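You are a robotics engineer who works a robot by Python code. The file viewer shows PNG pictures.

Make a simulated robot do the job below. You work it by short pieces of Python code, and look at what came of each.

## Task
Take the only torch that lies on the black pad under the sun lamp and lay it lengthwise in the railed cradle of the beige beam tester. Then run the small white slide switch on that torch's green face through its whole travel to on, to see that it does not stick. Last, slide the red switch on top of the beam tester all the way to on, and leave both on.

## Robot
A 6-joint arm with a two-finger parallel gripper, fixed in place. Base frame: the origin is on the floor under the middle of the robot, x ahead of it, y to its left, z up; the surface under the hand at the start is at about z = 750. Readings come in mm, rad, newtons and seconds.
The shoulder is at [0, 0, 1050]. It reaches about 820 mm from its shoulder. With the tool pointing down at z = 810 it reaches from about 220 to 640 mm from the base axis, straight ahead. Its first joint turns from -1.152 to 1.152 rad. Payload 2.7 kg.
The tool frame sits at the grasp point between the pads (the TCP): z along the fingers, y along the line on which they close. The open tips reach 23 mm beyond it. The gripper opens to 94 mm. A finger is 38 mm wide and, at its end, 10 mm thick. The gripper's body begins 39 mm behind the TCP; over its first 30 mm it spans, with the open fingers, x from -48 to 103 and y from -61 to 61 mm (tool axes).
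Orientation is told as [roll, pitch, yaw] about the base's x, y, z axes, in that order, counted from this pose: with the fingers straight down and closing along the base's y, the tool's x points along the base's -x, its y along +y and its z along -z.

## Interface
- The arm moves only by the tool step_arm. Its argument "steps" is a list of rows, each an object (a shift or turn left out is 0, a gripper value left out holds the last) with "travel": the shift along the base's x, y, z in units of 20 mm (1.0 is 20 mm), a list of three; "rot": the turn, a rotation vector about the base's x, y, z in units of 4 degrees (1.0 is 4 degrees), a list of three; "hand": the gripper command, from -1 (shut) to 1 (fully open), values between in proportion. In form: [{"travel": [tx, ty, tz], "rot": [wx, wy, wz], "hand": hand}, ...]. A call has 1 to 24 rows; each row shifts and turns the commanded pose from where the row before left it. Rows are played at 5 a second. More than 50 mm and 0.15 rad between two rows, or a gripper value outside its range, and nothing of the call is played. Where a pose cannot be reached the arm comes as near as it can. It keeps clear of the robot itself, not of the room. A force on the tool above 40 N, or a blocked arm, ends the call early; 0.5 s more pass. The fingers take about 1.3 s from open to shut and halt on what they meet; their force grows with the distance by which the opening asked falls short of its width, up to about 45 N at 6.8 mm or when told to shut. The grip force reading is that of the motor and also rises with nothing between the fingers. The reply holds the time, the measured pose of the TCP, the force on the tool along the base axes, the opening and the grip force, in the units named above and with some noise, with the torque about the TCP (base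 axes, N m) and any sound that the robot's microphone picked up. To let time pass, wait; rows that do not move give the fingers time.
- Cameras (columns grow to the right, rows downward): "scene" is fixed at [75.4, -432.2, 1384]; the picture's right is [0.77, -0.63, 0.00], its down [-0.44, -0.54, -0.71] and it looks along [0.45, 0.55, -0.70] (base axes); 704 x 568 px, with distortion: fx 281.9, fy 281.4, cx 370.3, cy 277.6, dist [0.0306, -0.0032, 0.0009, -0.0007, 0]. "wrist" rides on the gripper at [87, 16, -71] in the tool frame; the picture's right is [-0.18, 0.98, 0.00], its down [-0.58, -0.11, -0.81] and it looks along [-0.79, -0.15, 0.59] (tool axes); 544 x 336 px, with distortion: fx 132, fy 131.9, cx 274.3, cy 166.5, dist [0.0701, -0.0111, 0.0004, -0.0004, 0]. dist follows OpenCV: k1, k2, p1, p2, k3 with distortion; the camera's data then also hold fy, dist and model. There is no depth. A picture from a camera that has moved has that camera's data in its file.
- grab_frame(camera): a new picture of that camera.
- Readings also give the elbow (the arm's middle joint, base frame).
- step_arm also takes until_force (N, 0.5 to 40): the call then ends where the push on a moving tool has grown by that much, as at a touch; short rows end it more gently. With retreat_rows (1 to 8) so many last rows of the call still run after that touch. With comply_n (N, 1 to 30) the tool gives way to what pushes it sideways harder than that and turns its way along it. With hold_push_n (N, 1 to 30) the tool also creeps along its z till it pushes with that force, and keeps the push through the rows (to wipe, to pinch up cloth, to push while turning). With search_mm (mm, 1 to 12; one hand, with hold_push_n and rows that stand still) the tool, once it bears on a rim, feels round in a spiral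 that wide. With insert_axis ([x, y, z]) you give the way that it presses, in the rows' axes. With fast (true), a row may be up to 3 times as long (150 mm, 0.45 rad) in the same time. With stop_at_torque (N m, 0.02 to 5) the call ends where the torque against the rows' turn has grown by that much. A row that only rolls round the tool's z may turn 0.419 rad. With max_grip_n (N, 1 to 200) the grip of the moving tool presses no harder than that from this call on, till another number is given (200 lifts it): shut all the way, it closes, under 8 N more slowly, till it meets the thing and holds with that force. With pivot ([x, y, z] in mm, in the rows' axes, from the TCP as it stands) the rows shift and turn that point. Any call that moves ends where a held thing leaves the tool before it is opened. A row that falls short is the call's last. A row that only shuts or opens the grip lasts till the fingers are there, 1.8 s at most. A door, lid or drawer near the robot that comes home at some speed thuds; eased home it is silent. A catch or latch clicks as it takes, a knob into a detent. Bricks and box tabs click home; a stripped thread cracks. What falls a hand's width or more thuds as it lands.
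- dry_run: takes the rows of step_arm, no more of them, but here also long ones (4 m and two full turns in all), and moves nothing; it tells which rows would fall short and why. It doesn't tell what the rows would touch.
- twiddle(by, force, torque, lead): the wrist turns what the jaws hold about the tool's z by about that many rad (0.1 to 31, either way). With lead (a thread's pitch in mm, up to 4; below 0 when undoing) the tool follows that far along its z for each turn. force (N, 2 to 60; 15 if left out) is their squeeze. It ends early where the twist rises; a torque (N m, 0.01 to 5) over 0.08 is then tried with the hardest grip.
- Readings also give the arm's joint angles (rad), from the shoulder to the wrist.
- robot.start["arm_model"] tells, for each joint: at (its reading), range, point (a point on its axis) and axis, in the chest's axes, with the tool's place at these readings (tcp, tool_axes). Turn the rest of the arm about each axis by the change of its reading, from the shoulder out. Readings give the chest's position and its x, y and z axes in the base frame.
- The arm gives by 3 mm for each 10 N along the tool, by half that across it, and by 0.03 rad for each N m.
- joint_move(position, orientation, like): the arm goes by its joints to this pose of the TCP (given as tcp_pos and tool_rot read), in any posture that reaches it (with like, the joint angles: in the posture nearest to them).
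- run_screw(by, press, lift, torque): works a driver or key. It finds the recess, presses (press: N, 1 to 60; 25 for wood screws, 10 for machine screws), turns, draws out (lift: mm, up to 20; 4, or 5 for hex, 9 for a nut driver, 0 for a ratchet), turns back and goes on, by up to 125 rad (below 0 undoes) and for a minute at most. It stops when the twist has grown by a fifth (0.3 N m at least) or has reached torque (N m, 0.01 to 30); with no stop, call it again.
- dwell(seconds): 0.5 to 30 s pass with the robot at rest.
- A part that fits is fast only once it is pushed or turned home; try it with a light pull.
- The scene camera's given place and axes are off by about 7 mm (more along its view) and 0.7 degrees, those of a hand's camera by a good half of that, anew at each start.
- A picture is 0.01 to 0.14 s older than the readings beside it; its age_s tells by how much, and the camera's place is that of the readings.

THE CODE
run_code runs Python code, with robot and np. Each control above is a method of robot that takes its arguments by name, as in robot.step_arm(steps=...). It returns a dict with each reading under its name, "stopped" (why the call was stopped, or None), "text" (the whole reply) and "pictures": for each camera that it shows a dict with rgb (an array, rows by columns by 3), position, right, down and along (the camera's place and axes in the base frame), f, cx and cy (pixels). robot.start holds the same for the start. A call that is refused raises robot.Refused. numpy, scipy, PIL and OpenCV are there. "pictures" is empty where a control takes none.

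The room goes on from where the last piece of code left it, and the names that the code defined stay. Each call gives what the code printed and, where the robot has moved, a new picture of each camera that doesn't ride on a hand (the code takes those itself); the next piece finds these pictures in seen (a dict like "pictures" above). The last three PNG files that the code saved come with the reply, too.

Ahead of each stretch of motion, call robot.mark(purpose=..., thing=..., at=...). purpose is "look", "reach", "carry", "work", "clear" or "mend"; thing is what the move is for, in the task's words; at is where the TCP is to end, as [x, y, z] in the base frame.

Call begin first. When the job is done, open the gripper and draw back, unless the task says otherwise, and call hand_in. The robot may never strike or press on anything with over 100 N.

Request:
begin()

```text
The code runs in /workdir/runs/start0.
clock: 0.0
tcp_pos: [400.2, 17.0, 1064.0]
tool_rot: [0.002, 0.001, 0.0]
contact_force: [-0.7, -0.5, -0.1]
ft_torque: [0.02, -0.02, -0.03]
gripper_width: 93.8
finger_force: 0.1
joint angles: [-0.166, 0.23, 0.0, 1.81, 0.002, 1.103, 0.164]
elbow: [98.0, 17.7, 1354.1]
chest position: [-0.3, -0.8, 1051.2]
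chest axes: [[1.0, 0.0, 0.0], [0.0, 1.0, 0.0], [0.0, 0.0, 1.0]]
at 0 s; pictures: scene
```

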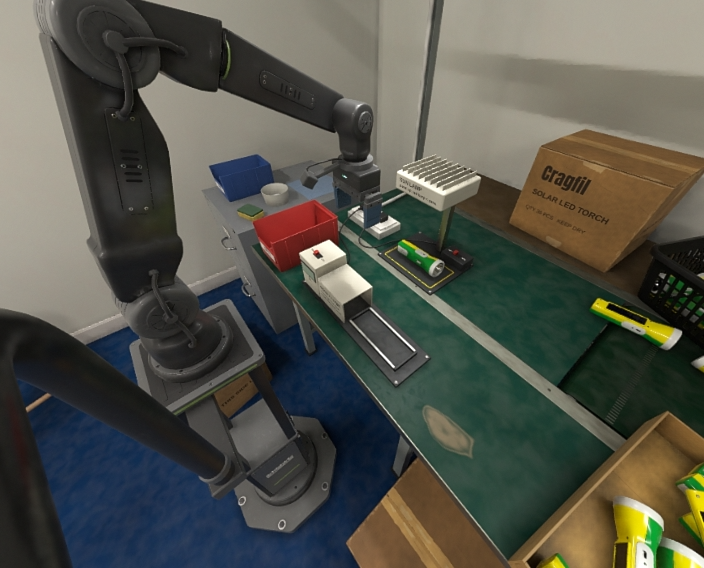

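```python
import cv2, json
from PIL import Image
print({k:(v if k!='pictures' else None) for k,v in robot.start.items()})
s=robot.grab_frame(camera='scene'); w=robot.grab_frame(camera='wrist')
S=s['pictures']['scene']; W0=w['pictures']['wrist']
for p in (S,W0): print({k:v for k,v in p.items() if k!='rgb'})
def crop(p,box,sc,name):
    im=Image.fromarray(p['rgb']).crop(box); im=im.resize((im.width*sc,im.height*sc),Image.BICUBIC); im.save(name)
crop(S,(280,130,520,400),4,'a.png')
crop(W0,(0,0,544,336),2,'b.png')
```

```text
{'stopped': None, 'text': 'clock: 0.0\ntcp_pos: [400.2, 17.0, 1064.0]\ntool_rot: [0.002, 0.001, 0.0]\ncontact_force: [-0.7, -0.5, -0.1]\nft_torque: [0.02, -0.02, -0.03]\ngripper_width: 93.8\nfinger_force: 0.1\njoint angles: [-0.166, 0.23, 0.0, 1.81, 0.002, 1.103, 0.164]\nelbow: [98.0, 17.7, 1354.1]\nchest position: [-0.3, -0.8, 1051.2]\nchest axes: [[1.0, 0.0, 0.0], [0.0, 1.0, 0.0], [0.0, 0.0, 1.0]]', 'clock': 0.0, 'tcp_pos': [400.2, 17.0, 1064.0], 'tool_rot': [0.002, 0.001, 0.0], 'contact_force': [-0.7, -0.5, -0.1], 'ft_torque': [0.02, -0.02, -0.03], 'gripper_width': 93.8, 'finger_force': 0.1, 'joint angles': [-0.166, 0.23, 0.0, 1.81, 0.002, 1.103, 0.164], 'elbow': [98.0, 17.7, 1354.1], 'chest position': [-0.3, -0.8, 1051.2], 'chest axes': [[1.0, 0.0, 0.0], [0.0, 1.0, 0.0], [0.0, 0.0, 1.0]], 'pictures': None, 'arm_model': {'at': [-0.16546, 0.22969, 0.0, 1.80921, 0.0014, 1.10218, 0.16476], 'range': [[-1.11701, 1.11701], [-1.46608, 2.05949], [0.0, 0.0], [0.03491, 2.56563], [-2.86234, 2.86234], [-2.00713, 2.00713], [-3.00197, 3.00197]], 'point': [[0.0, 0.0, -117.0], [0.0, 0.0, 0.0], [21.6, 3.6, 93.5], [99.0, 16.5, 305.2], [201.7, 33.7, 284.2], [401.2, 17.7, 185.9], [401.2, 17.8, 120.9]], 'axis': [[0.0, 0.0, -1.0], [-0.1647, 0.9863, 0.0], [0.0, 0.0, 0.0],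 [-0.1647, 0.9863, 0.0], [0.8803, 0.147, -0.4511], [-0.1641, 0.9864, 0.0012], [0.0003, 0.0012, -1.0]], 'slides': [False, False, False, False, False, False, False], 'tcp': [401.2, 17.9, 13.9], 'tool_axes': [[-1.0, -0.0002, -0.0003], [-0.0002, 1.0, 0.0012], [0.0003, 0.0012, -1.0]]}}
{'position': array([  75.4, -432.2, 1384. ]), 'right': array([ 0.774 , -0.6332,  0.    ]), 'down': array([-0.4441, -0.5429, -0.7128]), 'along': array([ 0.4513,  0.5517, -0.7014]), 'f': 281.9, 'cx': 370.3, 'cy': 277.6, 'fy': 281.4, 'dist': array([ 0.0306, -0.0032,  0.0009, -0.0007,  0.    ]), 'model': 'radial', 'age_s': 0.106}
{'position': array([ 315.2,   35.8, 1135.5]), 'right': array([0.1839, 0.9829, 0.0028]), 'down': array([ 0.5809, -0.111 ,  0.8063]), 'along': array([ 0.7929, -0.1468, -0.5914]), 'f': 132.0, 'cx': 274.3, 'cy': 166.5, 'fy': 131.9, 'dist': array([ 0.0701, -0.0111,  0.0004, -0.0004,  0.    ]), 'model': 'radial', 'age_s': 0.11}
at 0 s; pictures: a.png, b.png
```

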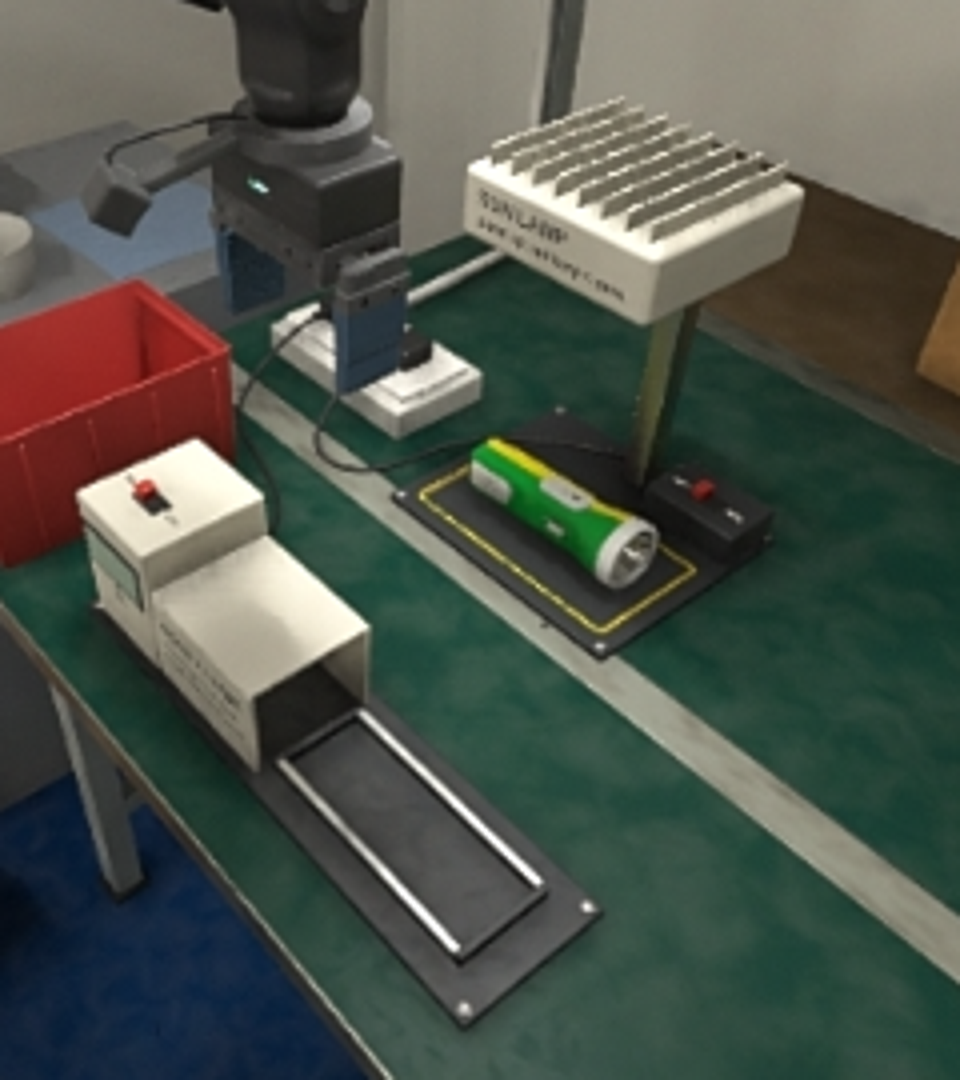

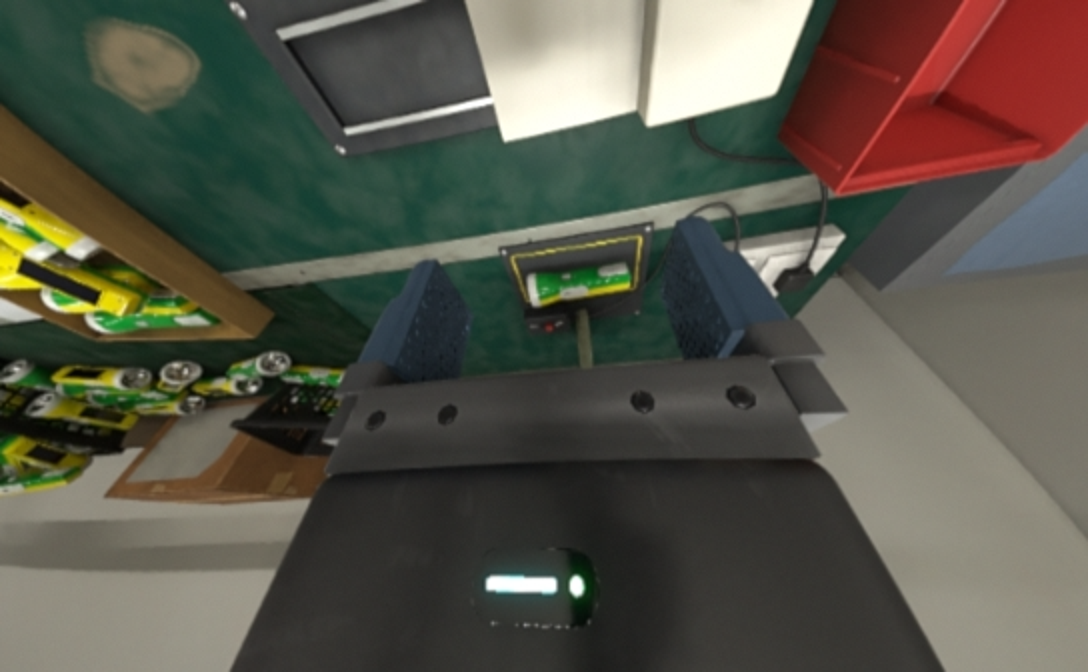

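```python
def avg(cam,n=8):
    fr=[robot.grab_frame(camera=cam)['pictures'][cam] for _ in range(n)]
    p=dict(fr[-1]); p['rgb']=np.clip(np.mean([f['rgb'].astype(float) for f in fr],0)+.5,0,255).astype(np.uint8)
    for k in ('position','right','down','along'): p[k]=np.mean([f[k] for f in fr],0)
    return p
S=avg('scene',12); W0=avg('wrist',12)
from PIL import ImageDraw
def crop(p,box,sc,name,pts=None,grid=10):
    im=Image.fromarray(p['rgb']).crop(box); im=im.resize((im.width*sc,im.height*sc),Image.LANCZOS)
    d=ImageDraw.Draw(im)
    if grid:
        for u in range(-(-box[0]//grid)*grid,box[2],grid):
            x=(u-box[0]+.5)*sc; d.line([(x,0),(x,6)],fill=(255,255,0)); d.text((x-8,7),str(u),fill=(255,255,0))
        for v in range(-(-box[1]//grid)*grid,box[3],grid):
            y=(v-box[1]+.5)*sc; d.line([(0,y),(6,y)],fill=(255,255,0)); d.text((8,y-5),str(v),fill=(255,255,0))
    if pts is not None:
        for u,v in pts:
            x=(u-box[0]+.5)*sc;y=(v-box[1]+.5)*sc; d.ellipse([x-2,y-2,x+2,y+2],outline=(255,0,255))
    im.save(name)
crop(S,(370,220,480,300),10,'a.png')
crop(W0,(240,100,340,180),11,'b.png')
crop(S,(290,230,380,330),10,'c.png')
```

```text
at 0 s; pictures: a.png, b.png, c.png
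```

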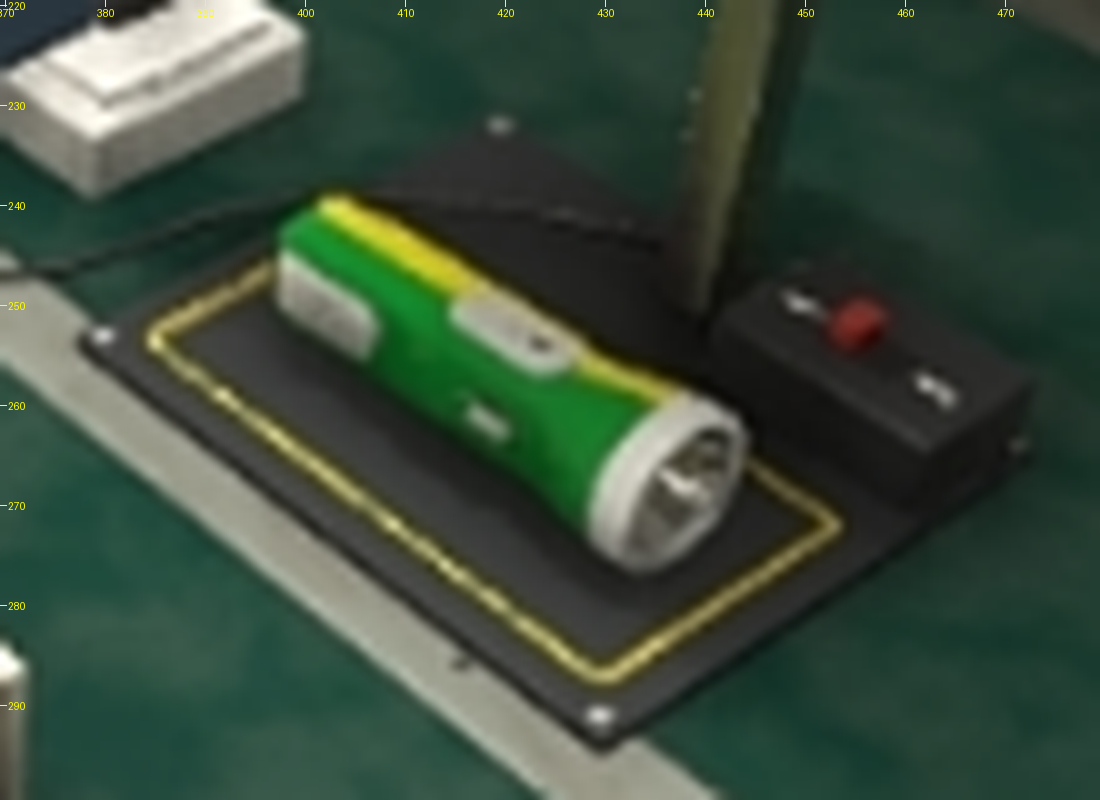

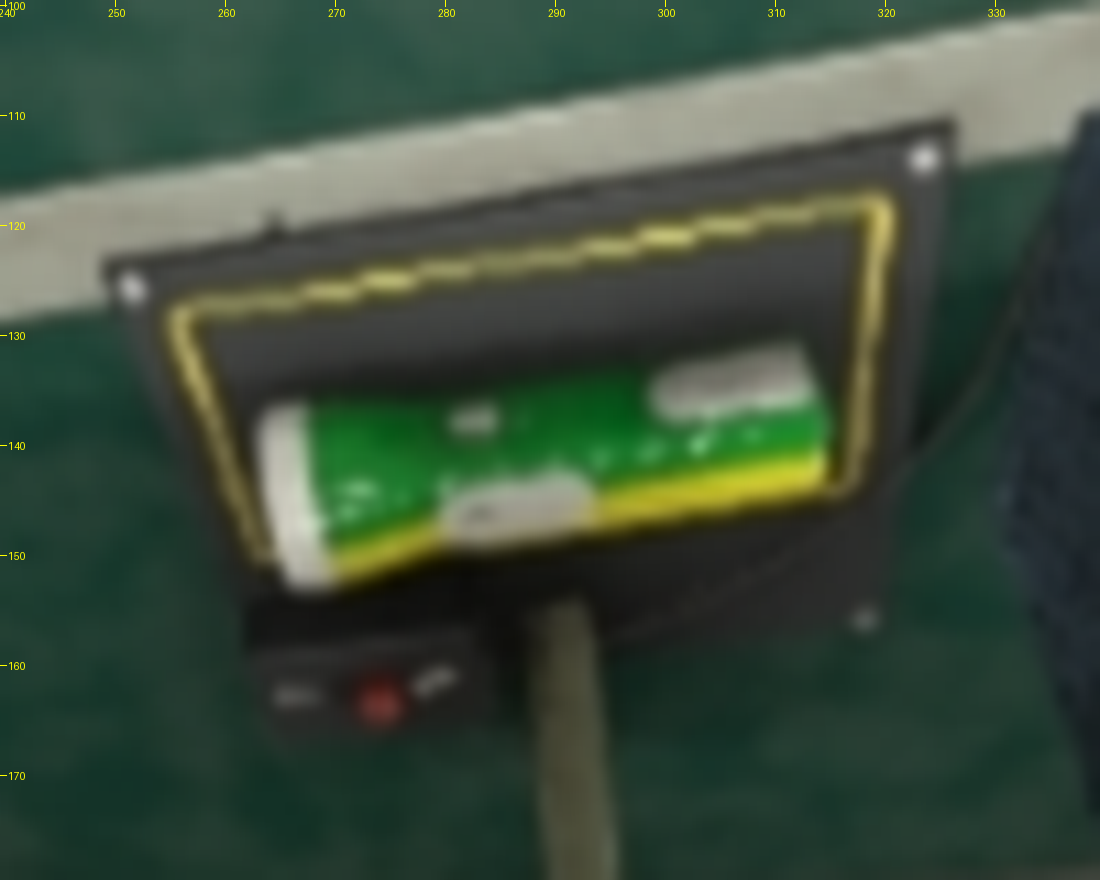

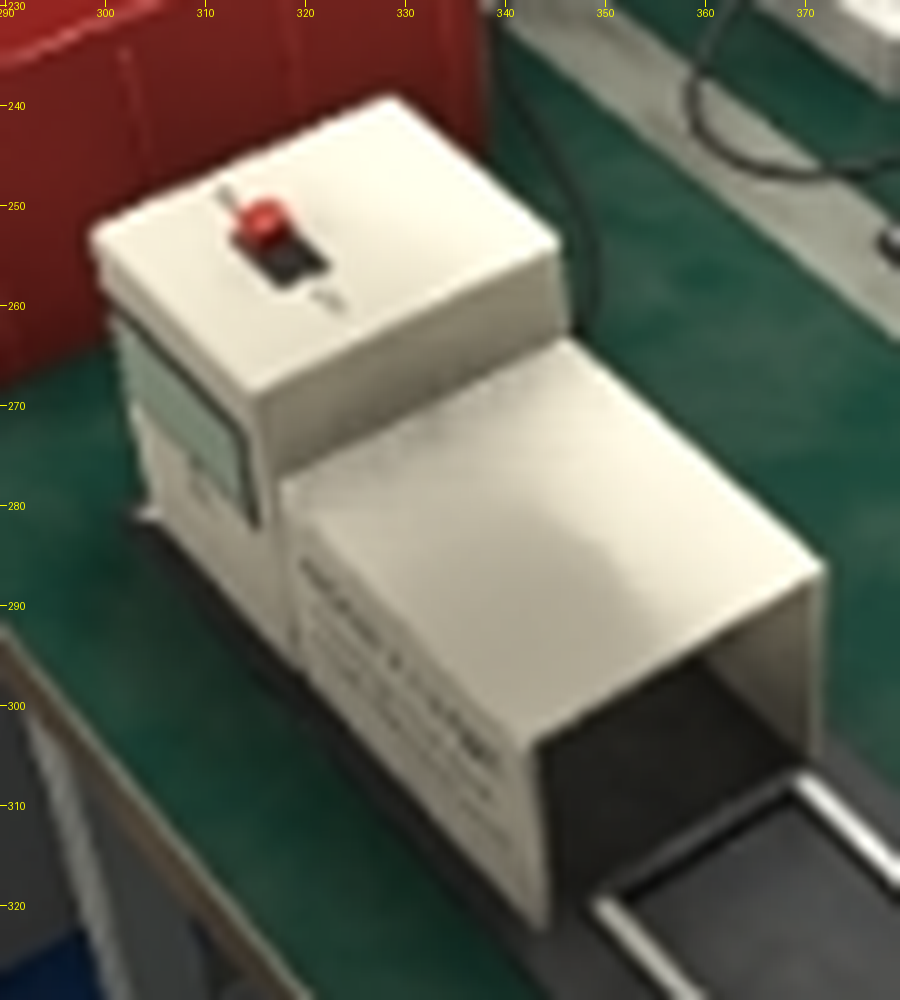

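```python
def KD(p): return np.array([[p['f'],0,p['cx']],[0,p['fy'],p['cy']],[0,0,1.]]), np.array(p['dist'],float)
def ray(p,uv):
    K,D=KD(p)
    n=cv2.undistortPointsIter(np.array([[uv]],float),K,D,None,None,(3,100,1e-9))[0,0]
    d=p['right']*n[0]+p['down']*n[1]+p['along']; return p['position'],d/np.linalg.norm(d)
def onz(p,uv,z):
    o,d=ray(p,uv); return o+d*(z-o[2])/d[2]
def proj(p,X):
    K,D=KD(p); X=np.atleast_2d(X)-p['position']
    c=np.stack([X@p['right'],X@p['down'],X@p['along']],1)
    return cv2.projectPoints(c.reshape(-1,1,3),np.zeros(3),np.zeros(3),K,D)[0].reshape(-1,2)
def tri(*obs):
    A=np.zeros((3,3));b=np.zeros(3);rs=[ray(p,uv) for p,uv in obs]
    for o,d in rs:
        M=np.eye(3)-np.outer(d,d);A+=M;b+=M@o
    X=np.linalg.solve(A,b)
    return X.round(1),[round(float(np.linalg.norm(np.cross(X-o,d))),1) for o,d in rs]
np.set_printoptions(suppress=True,precision=3)
sa=lambda x,y:(370+x/10-.5,220+y/10-.5)
wb=lambda x,y:(240+x/11-.5,100+y/11-.5)
sc_=lambda x,y:(290+x/10-.5,230+y/10-.5)
for n,a,b in [('screw -y near',(599,715),(132,288)),('screw +y near',(103,335),(924,158)),('screw +y far',(499,125),(864,620)),('yel -y near',(602,678),(178,314)),('yel +y near',(152,340),(882,205)),('red',(858,322),(380,703)),('switch',(488,422),(473,420)),('hole',(540,343),(480,513))]:
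    print(n,tri((S,sa(*a)),(W0,wb(*b))))
crop(W0,(100,0,430,100),4,'a.png')
crop(S,(335,295,440,395),10,'b.png')
crop(S,(385,145,490,230),10,'c.png')
```

```text
screw -y near (array([584.3, -93.5, 750.3]), [1.2, 1.2])
screw +y near (array([591.2, 146.9, 742.9]), [1.6, 1.6])
screw +y far (array([794.4, 146. , 745.1]), [1.1, 1.1])
yel -y near (array([597.6, -82.8, 748.9]), [1.4, 1.4])
yel +y near (array([606.9, 137.5, 738.8]), [1.0, 1.0])
red (array([755.3, -47. , 789.2]), [1.2, 1.2])
switch (array([637. ,   6.5, 772.5]), [0.7, 0.7])
hole (array([655.7,   5.4, 796.5]), [1.0, 1.0])
at 0 s; pictures: a.png, b.png, c.png
```

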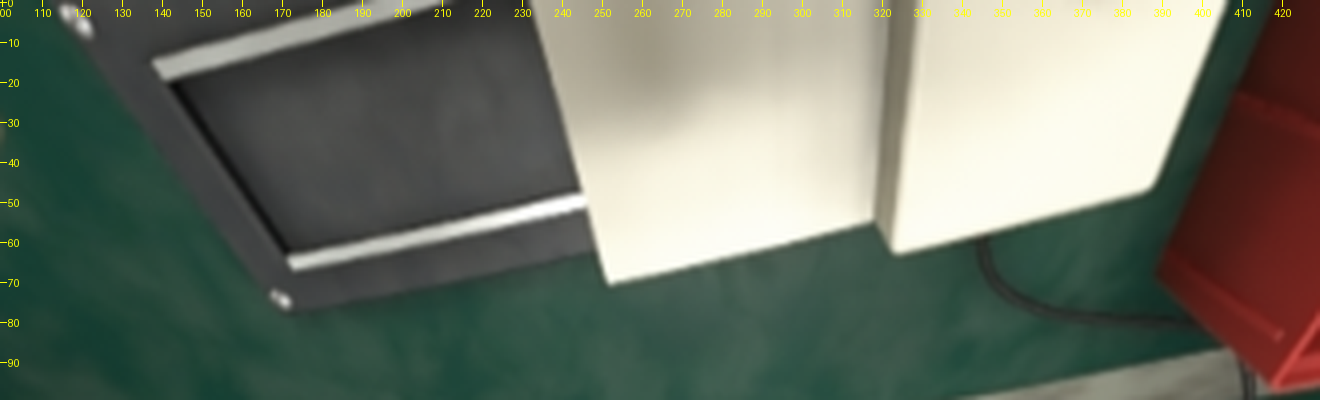

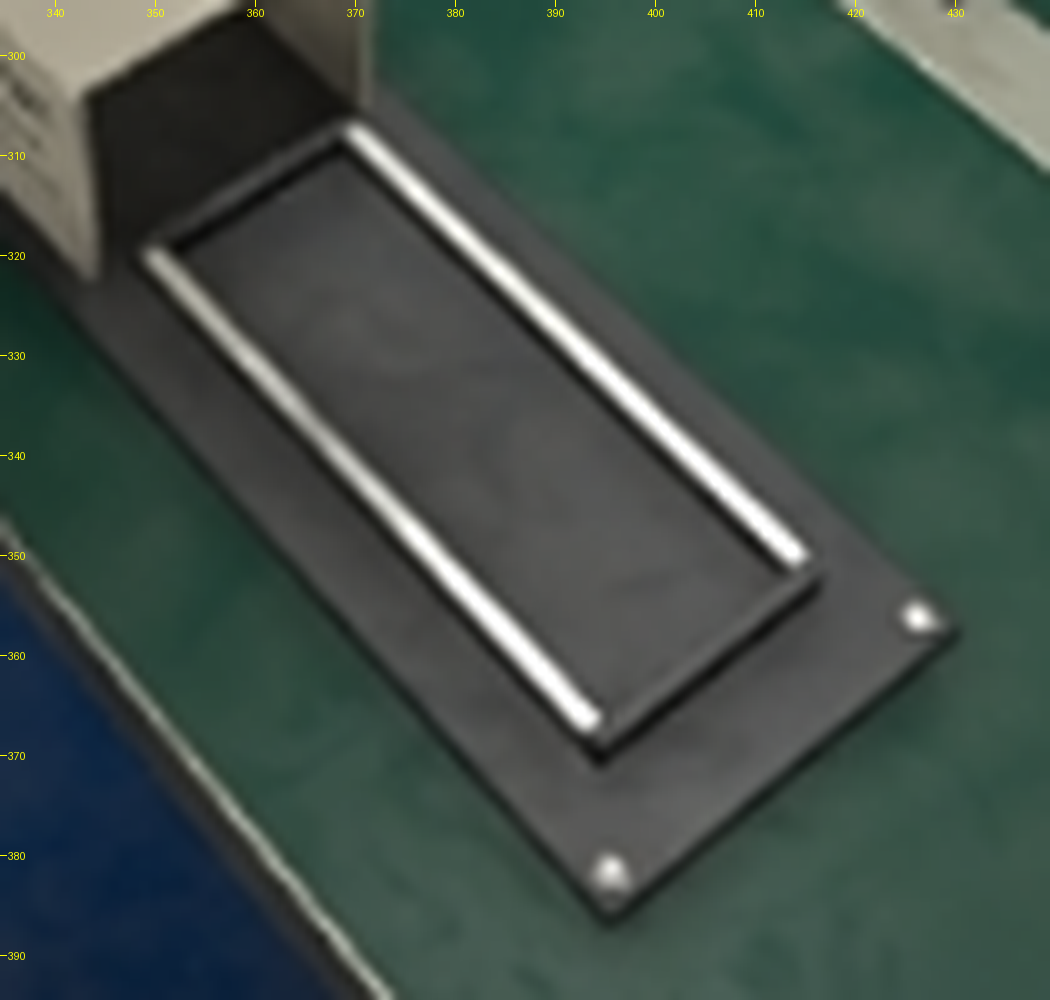

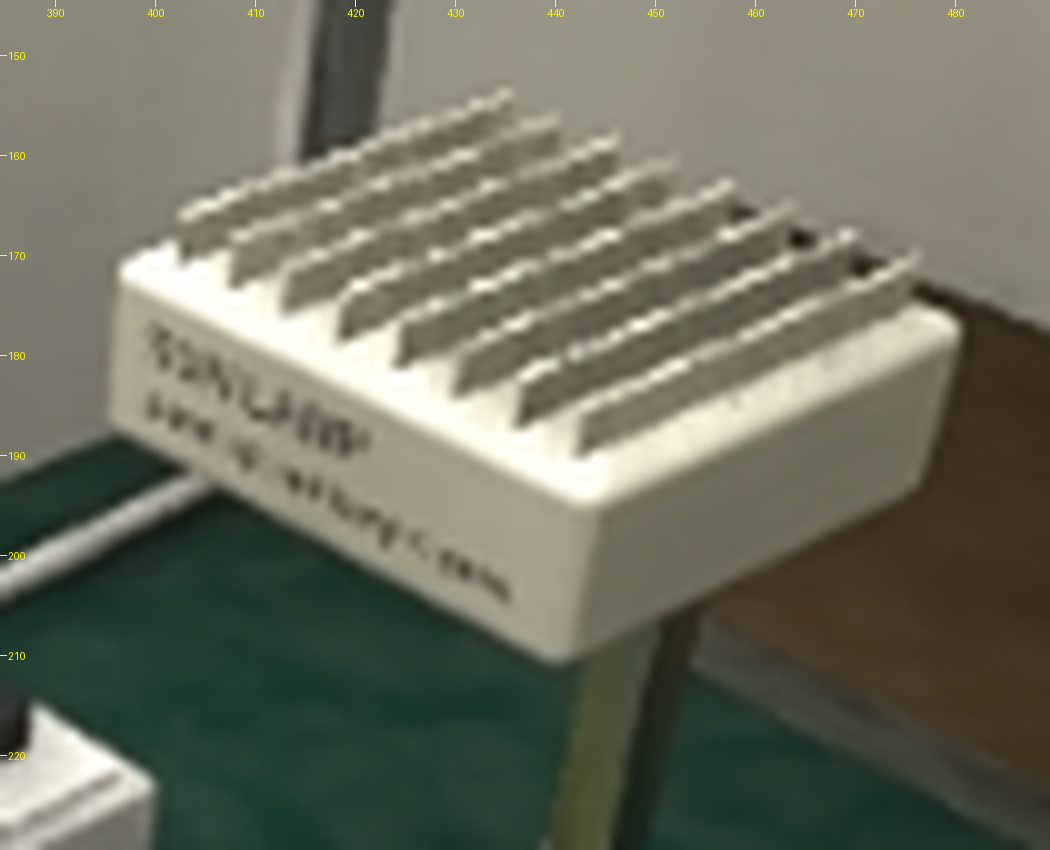

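```python
wa=lambda x,y:(100+x/4-.5,y/4-.5)
sb=lambda x,y:(335+x/10-.5,295+y/10-.5)
sl=lambda x,y:(385+x/10-.5,145+y/10-.5)
for n,a,b in [('screw near',sb(611,870),wa(77,20)),('screw far',sb(918,616),wa(281,299)),('rail near end',sb(594,724),wa(157,70)),('rail far end',sb(800,559),wa(290,264)),('hood far corner',sc_(826,566),wa(608,285)),('hood far back',sc_(568,338),wa(875,220)),('box far -y',sc_(560,240),wa(895,254)),('box far +y',sc_(391,94),wa(1154,187))]:
    print(n,tri((S,a),(W0,b)))
for z in (755,760):
    print(z,[onz(S,sb(*q),z).round(1) for q in [(149,252),(350,128),(594,724),(800,559)]])
for z in (950,975,1000,1025,1050):
    print(z,[onz(S,sl(*q),z).round(1) for q in [(118,268),(590,505),(963,318)]])
print(onz(S,sa(712,318),752),onz(W0,wb(560,603),752))
crop(S,(570,280,704,380),8,'a.png')
crop(S,(580,440,704,568),8,'b.png')
crop(W0,(0,90,190,260),6,'c.png')
```

```text
screw near (array([ 305.3, -238.5,  755.9]), [3.2, 3.2])
screw far (array([ 409.5, -239. ,  754.4]), [2.5, 2.5])
rail near end (array([ 322.9, -212.8,  765.1]), [3.2, 3.2])
rail far end (array([ 393.2, -213. ,  764.4]), [2.5, 2.5])
hood far corner (array([410.7, -26.2, 831.8]), [2.7, 2.7])
hood far back (array([412.7,  97.9, 827.8]), [3.8, 3.8])
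box far -y (array([414.3,  99.9, 863.2]), [3.5, 3.5])
box far +y (array([415.2, 191.8, 862.4]), [4.6, 4.6])
755 [array([330.5, -29.3, 755. ]), array([401.2, -30.3, 755. ]), array([ 330.3, -210.1,  755. ]), array([ 400.7, -210. ,  755. ])]
760 [array([328.5, -32.5, 760. ]), array([398.6, -33.5, 760. ]), array([ 328.3, -211.9,  760. ]), array([ 398.1, -211.8,  760. ])]
950 [array([766.6, 267.2, 950. ]), array([763.6,  49.2, 950. ]), array([961.6,  53.2, 950. ])]
975 [array([726.8, 226.9, 975. ]), array([724. ,  21.5, 975. ]), array([910.5,  25.2, 975. ])]
1000 [array([ 687. ,  186.6, 1000. ]), array([ 684.4,   -6.3, 1000. ]), array([ 859.5,   -2.7, 1000. ])]
1025 [array([ 647.2,  146.3, 1025. ]), array([ 644.7,  -34. , 1025. ]), array([ 808.4,  -30.7, 1025. ])]
1050 [array([ 607.4,  106. , 1050. ]), array([ 605.1,  -61.7, 1050. ]), array([ 757.4,  -58.6, 1050. ])]
[758.111  10.296 752.   ] [754.206  26.131 752.   ]
at 0 s; pictures: a.png, b.png, c.png
```

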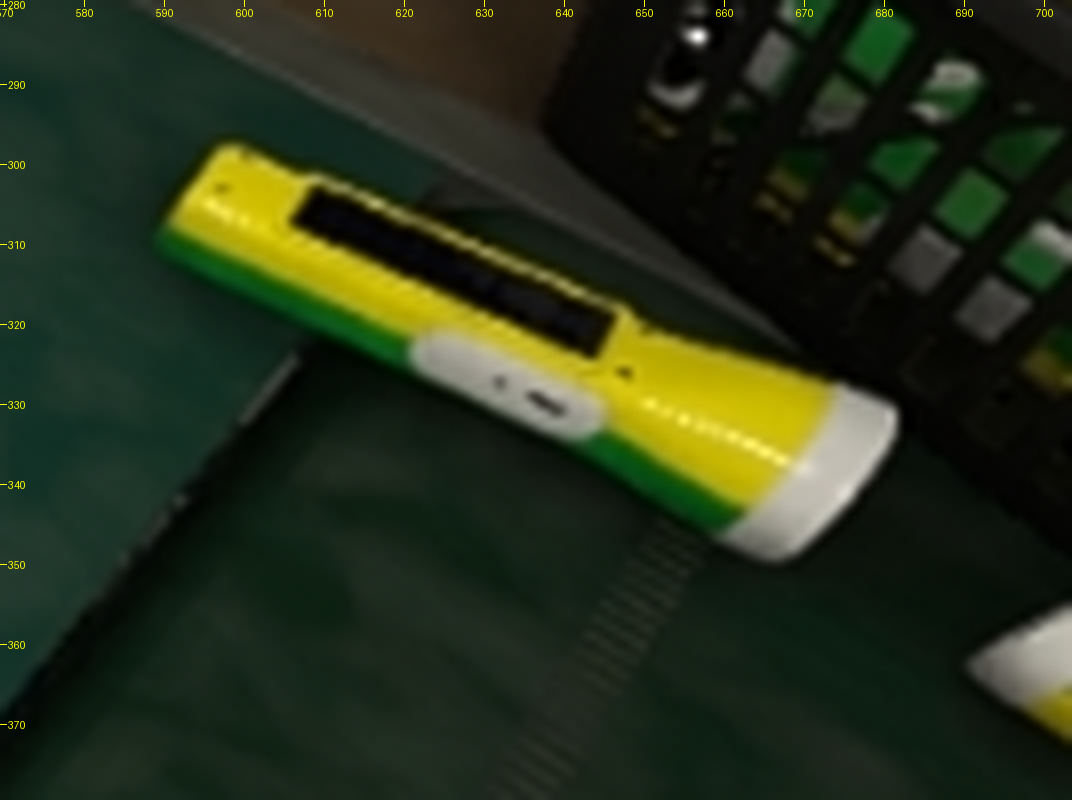

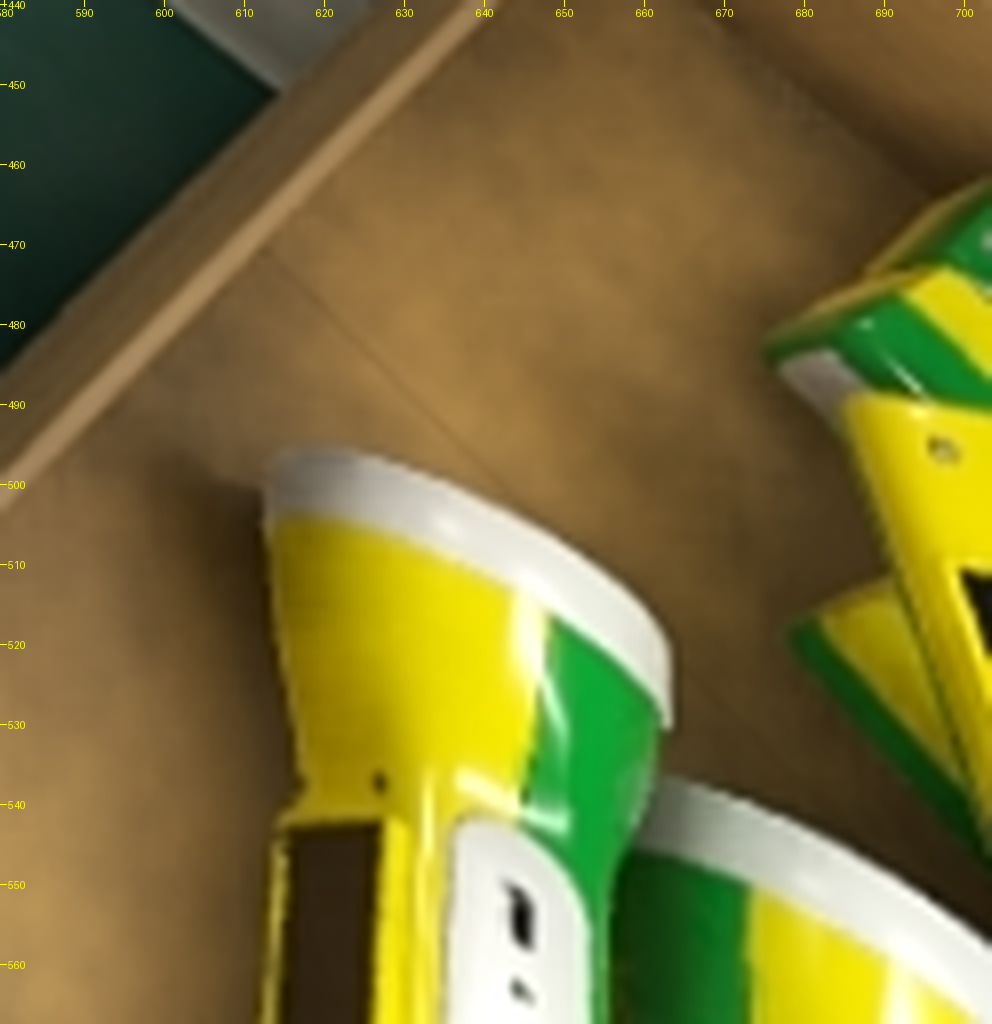

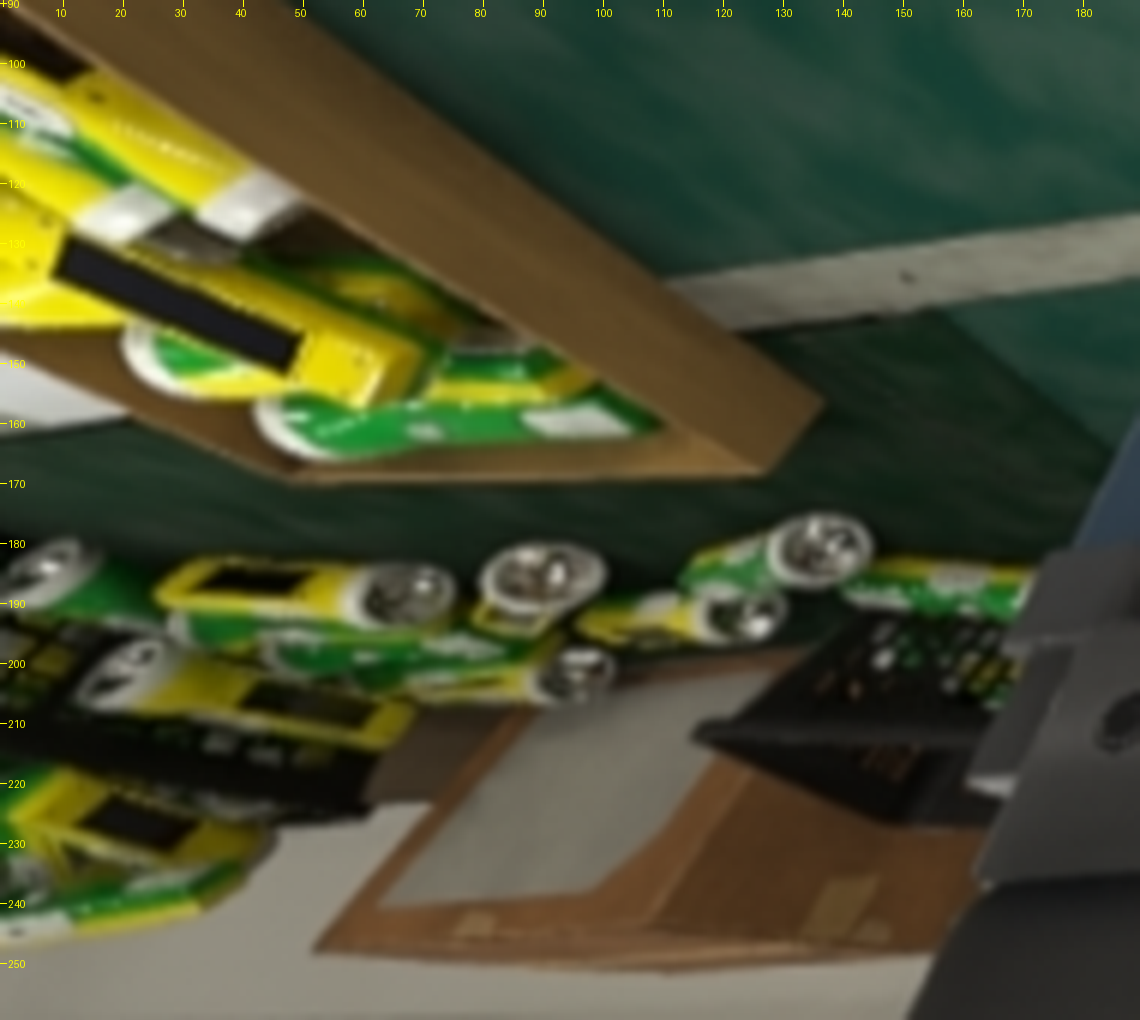

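```python
from scipy.spatial.transform import Rotation as Rot, Slerp
R0=np.diag([-1.,1,-1])
def Rof(r): return Rot.from_euler('xyz',r['tool_rot']).as_matrix()@R0
def rpy(R): return Rot.from_matrix(R@R0.T).as_euler('xyz')
def state(n=6):
    rs=[robot.grab_frame(camera='wrist') for _ in range(n)]
    return rs
r=robot.grab_frame(camera='wrist'); print(r['text']); print(r.keys())
P=np.array(robot.start['tcp_pos']);R=Rof(robot.start)
pts=np.array([[sx*19,sy*yy,23] for sx in(-1,1) for sy in (-1,1) for yy in (47,57)])
X=P+pts@R.T
crop(S,(295,130,400,240),9,'a.png',pts=proj(S,X))
crop(W0,(150,90,440,250),4,'b.png',pts=proj(W0,X))
# lamp underside
for z in (1040,1050,1060):
    c=onz(S,sl(590,505),z); o,d=ray(S,sl(560,665)); t=np.linalg.norm(c[:2]-o[:2])/np.linalg.norm(d[:2]); print(c,o+t*d)
```

```text
taken
dict_keys(['stopped', 'text', 'taken', 'pictures'])
[ 620.919  -50.635 1040.   ] [621.228 -51.077 995.222]
[ 605.061  -61.727 1050.   ] [ 605.361  -62.156 1006.524]
[ 589.203  -72.819 1060.   ] [ 589.494  -73.236 1017.825]
at 0 s; pictures: a.png, b.png
```

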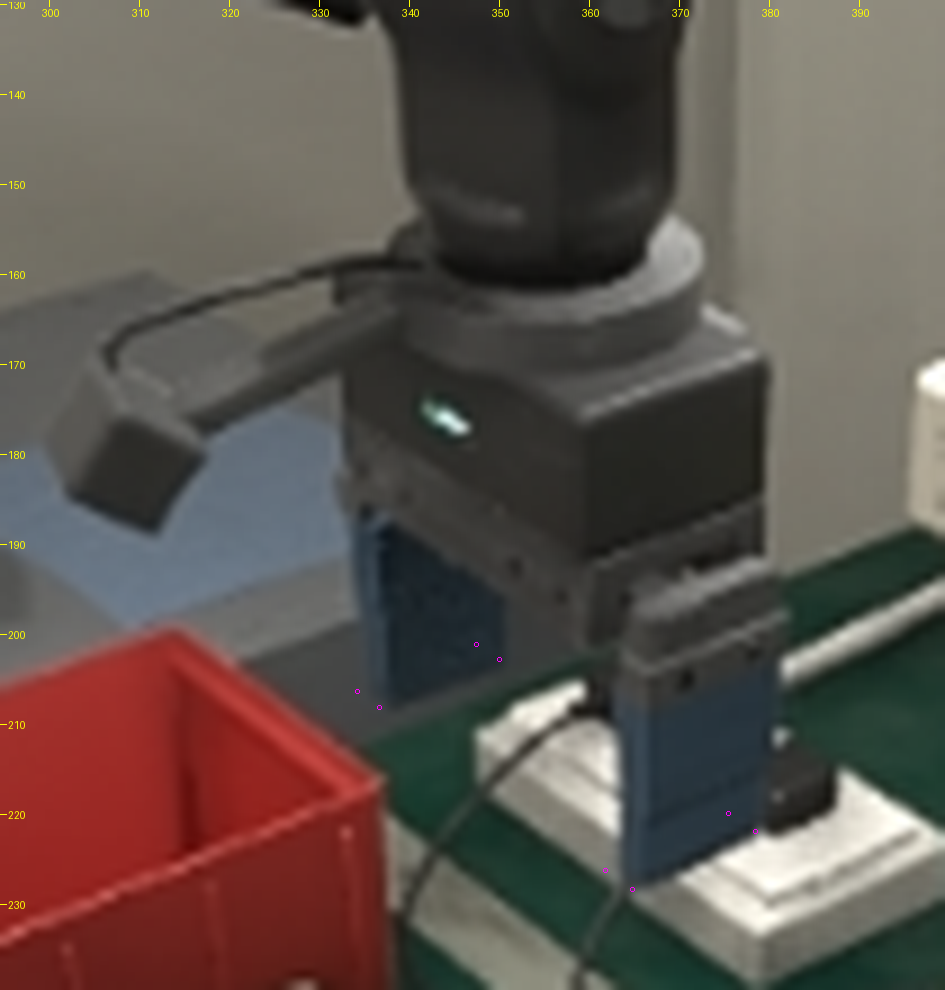

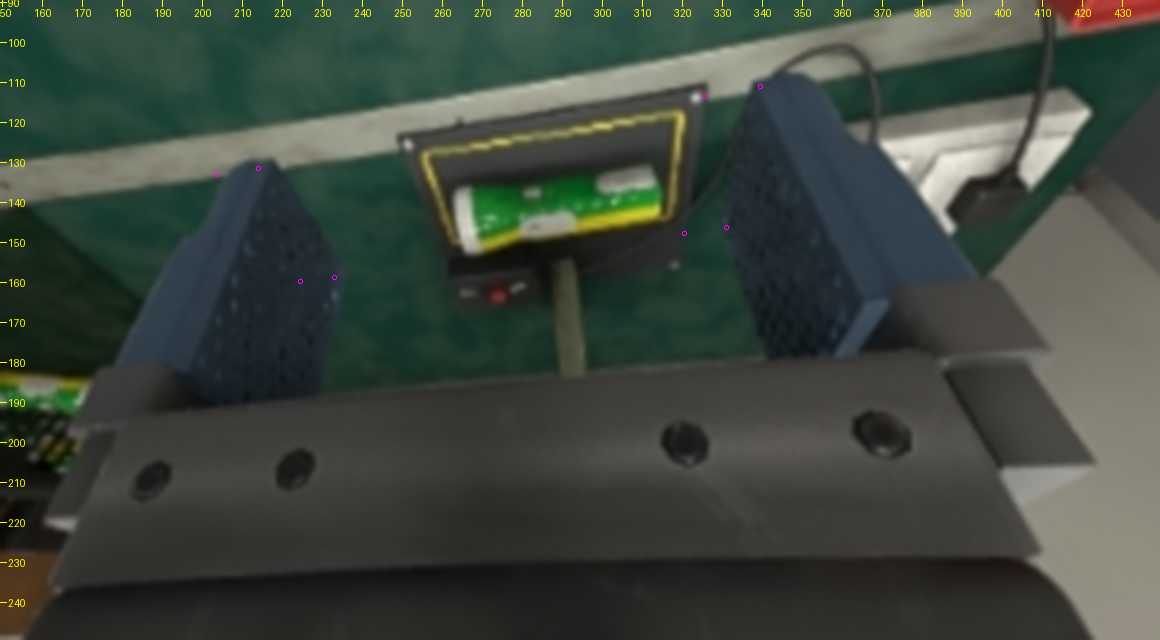

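```python
print(W0['position'],[robot.grab_frame(camera='wrist')['pictures']['wrist']['position'] for _ in range(3)])
CT=dict(W0); CT['position']=np.array([87.,16,-71])
for k in('right','down','along'): CT[k]=R.T@W0[k]
print(R.T@(W0['position']-P),CT['right'],CT['down'],CT['along'])
def onplane(p,uv,n,c):
    o,d=ray(p,uv); n=np.array(n,float); return o+d*(c-o@n)/(d@n)
crop(W0,(165,115,255,205),10,'a.png')
crop(W0,(320,95,425,200),9,'b.png')
for uv in [(218,129.5),(208,131),(338,110),(350,108),(366,165),(198,147),(368,126)]:
    print(uv,onplane(CT,uv,(1,0,0),19))
for uv in [(235,159),(331,144)]:
    print(uv,onplane(CT,uv,(1,0,0),-19))
```

```text
[ 315.2   35.8 1135.5] [array([ 315.2,   35.8, 1135.5]), array([ 315.2,   35.8, 1135.5]), array([ 315.2,   35.8, 1135.5])]
[ 85.071  18.943 -71.377] [-0.184  0.983 -0.001] [-0.58  -0.109 -0.807] [-0.793 -0.148  0.59 ]
(218, 129.5) [ 19.    -48.767  28.423]
(208, 131) [ 19.    -58.494  28.356]
(338, 110) [19.    54.445 27.874]
(350, 108) [19.    62.925 27.608]
(366, 165) [ 19.     54.579 -26.319]
(198, 147) [ 19.    -61.182   8.448]
(368, 126) [19.    66.846  4.443]
(235, 159) [-19.    -48.912  24.485]
(331, 144) [-19.     55.323  28.426]
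at 0 s; pictures: a.png, b.png
```

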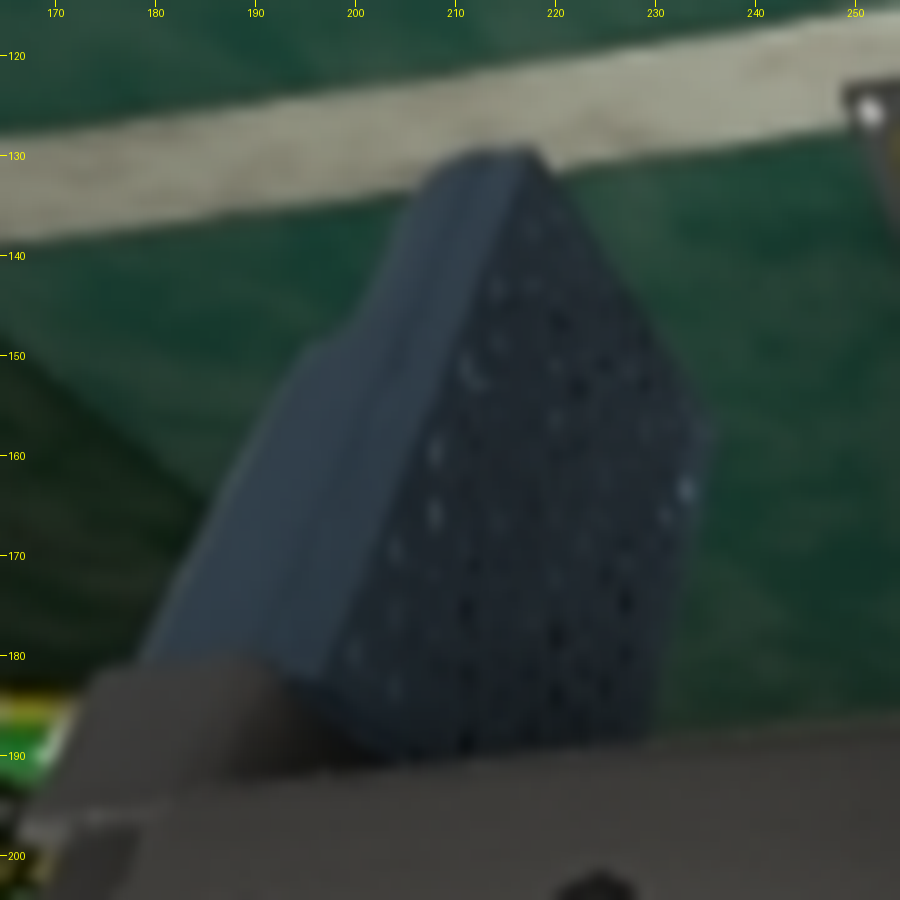

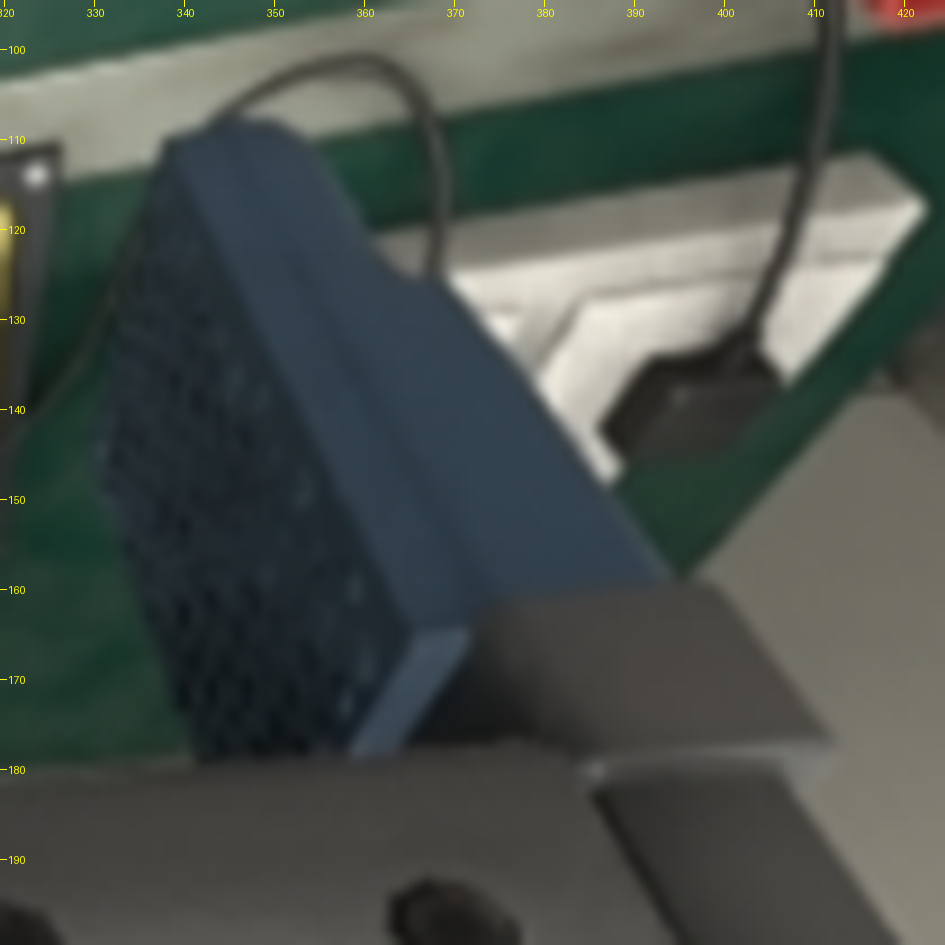

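```python
from scipy.optimize import least_squares
# nominal wrist camera in the tool frame
Cn=np.array([87.,16,-71]); An=np.stack([CT['right'],CT['down'],CT['along']],1)
u_,_,v_=np.linalg.svd(An); An=u_@v_
def axes(p):
    A=np.stack([p['right'],p['down'],p['along']],1); u,_,v=np.linalg.svd(A); return u@v
def mk(p,pos,A):
    q=dict(p); q['position']=pos; q['right'],q['down'],q['along']=A.T; return q
def wcam(p,P,R,x): return mk(p,P+R@(Cn+x[:3]),R@Rot.from_rotvec(x[3:6]).as_matrix()@An)
def scam(p,x): return mk(p,S['position']+x[:3],Rot.from_rotvec(x[3:6]).as_matrix()@axes(S))
P0=np.array(robot.start['tcp_pos']); Rs0=Rof(robot.start)
views={'W0':(W0,P0,Rs0)}
obs={ 'p1':{'S':sa(599,715),'W0':wb(132,288)},'p2':{'S':sa(103,335),'W0':wb(924,158)},'p3':{'S':sa(499,125),'W0':wb(864,620)},
 'y1':{'S':sa(602,678),'W0':wb(178,314)},'y2':{'S':sa(152,340),'W0':wb(882,205)},'red':{'S':sa(858,322),'W0':wb(380,703)},
 'sw':{'S':sa(488,422),'W0':wb(473,420)},'hole':{'S':sa(540,343),'W0':wb(480,513)},
 't1':{'S':sb(611,870),'W0':wa(77,20)},'t2':{'S':sb(918,616),'W0':wa(281,299)},'r1':{'S':sb(594,724),'W0':wa(157,70)},'r2':{'S':sb(800,559),'W0':wa(290,264)},
 'h1':{'S':sc_(826,566),'W0':wa(608,285)},'h2':{'S':sc_(568,338),'W0':wa(875,220)},'b1':{'S':sc_(560,240),'W0':wa(895,254)},'b2':{'S':sc_(391,94),'W0':wa(1154,187)}}
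fing_w=[((19,-47,23),(217.5,128.8)),((19,47,23),(337.5,109.8)),((-19,-47,23),(235.7,157)),((-19,47,23),(330.3,145))]
sf=lambda x,y:(295+x/9-.5,130+y/9-.5)
fing_s=[(P0+Rs0@np.array(a),b) for a,b in [((19,-56,23),sf(642,890)),((-19,-56,23),sf(766,832)),((19,-47,23),sf(620,874)),((19,47,23),sf(392,709))]]
level=[('p1','p2'),('p1','p3'),('y1','y2'),('t1','t2'),('r1','r2'),('h1','h2'),('b1','b2')]
zknown={'t1':(755,3),'p1':(754,3)}
def BA():
    names=list(obs)
    def cams(x):
        c={k:wcam(p,P,R,x[6:12]) for k,(p,P,R) in views.items()}; c['S']=scam(S,x[:6]); return c
    c=cams(np.zeros(12))
    x0=np.r_[np.zeros(12),np.concatenate([tri(*[(c[k],uv) for k,uv in obs[n].items()])[0] for n in names])]
    def res(x):
        c=cams(x); X=dict(zip(names,x[12:].reshape(-1,3))); r=[]
        for n in names:
            for k,uv in obs[n].items(): r+=list((proj(c[k],X[n])[0]-uv)/.4)
        ct=wcam(W0,np.zeros(3),np.eye(3),x[6:12])
        for a,b in fing_w: r+=list((proj(ct,np.array(a,float))[0]-b)/.8)
        for a,b in fing_s: r+=list((proj(c['S'],a)[0]-b)/.7)
        r+=list(x[:3]/6)+list(x[3:6]/.009)+list(x[6:9]/4)+list(x[9:12]/.006)
        r+=[(X[a][2]-X[b][2])/.3 for a,b in level]+[(X[a][2]-z)/s for a,(z,s) in zknown.items()]
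        return np.array(r)
    o=least_squares(res,x0,loss='soft_l1',x_scale='jac')
    return o.x[:12],dict(zip(names,o.x[12:].reshape(-1,3))),cams(o.x),o
xc,XP,CAM,o=BA(); print(xc[:6],xc[6:],np.sqrt(np.mean(o.fun**2)),np.abs(o.fun).max())
for k,v in XP.items(): print(k,v.round(1))
print(o.fun[64:].round(1))
for z in (1040,1050,1060): print(z,[onz(CAM['S'],sl(*q),z).round(1) for q in [(118,268),(590,505),(963,318)]])
def Rt(yaw,tilt): return Rot.from_euler('y',-tilt,degrees=True).as_matrix()@Rot.from_euler('z',yaw,degrees=True).as_matrix()@R0
def row(Pa,Ra,Pb,Rb,hand=None):
    d={'travel':list(map(float,(np.array(Pb)-Pa)/20)),'rot':list(map(float,np.degrees(Rot.from_matrix(Rb@Ra.T).as_rotvec())/4))}
    if hand is not None: d['hand']=float(hand)
    return d
seq=[(P0,Rs0),(np.array([605,42,865.]),Rt(-90,25)),(np.array([650,42,790.]),Rt(-90,25)),(np.array([650,42,790.]),Rt(-90,12)),(np.array([480,-60,900.]),Rt(0,30)),(np.array([360,-130,790.]),Rt(90,40)),(np.array([360,-130,790.]),Rt(90,55))]
print(robot.dry_run(steps=[row(*a,*b) for a,b in zip(seq,seq[1:])])['text'])
```

```text
[-3.845  0.396  2.35  -0.003 -0.003  0.001] [-6.571 -4.086  2.862 -0.002  0.001 -0.002] 0.4238592588867658 1.6428455694365725
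p1 [580.6 -95.6 756.1]
p2 [581.6 136.6 756.1]
p3 [781.1 137.  756.1]
y1 [593.9 -85.  754.4]
y2 [595.3 126.6 754.4]
red [747.3 -50.  795.7]
sw [629.4   1.9 781.2]
hole [647.6   0.8 805. ]
t1 [ 307.1 -239.8  756. ]
t2 [ 410.3 -239.7  756. ]
r1 [ 324.4 -214.   766.1]
r2 [ 394.1 -213.8  766.1]
h1 [409.5 -29.5 836.9]
h2 [409.4  90.4 836.8]
b1 [410.8  91.9 872.1]
b2 [410.6 180.1 872.1]
[ 0.   0.  -0.2 -1.3  1.2  1.1 -1.5  1.3 -0.2 -0.1 -0.4  0.1 -0.5 -0.2
 -0.1  0.  -0.6  0.1  0.4 -0.3 -0.3  0.1 -1.6 -1.   0.7 -0.4  0.2 -0.3
 -0.  -0.   0.   0.  -0.   0.   0.   0.3  0.7]
1040 [array([ 623.5,  126.1, 1040. ]), array([ 622. ,  -47.4, 1040. ]), array([ 781. ,  -43.5, 1040. ])]
1050 [array([ 607.6,  110. , 1050. ]), array([ 606.1,  -58.5, 1050. ]), array([ 760.5,  -54.8, 1050. ])]
1060 [array([ 591.6,   93.9, 1060. ]), array([ 590.2,  -69.6, 1060. ]), array([ 740.,  -66., 1060.])]
every row is in reach
at 0 s; pictures: scene
```

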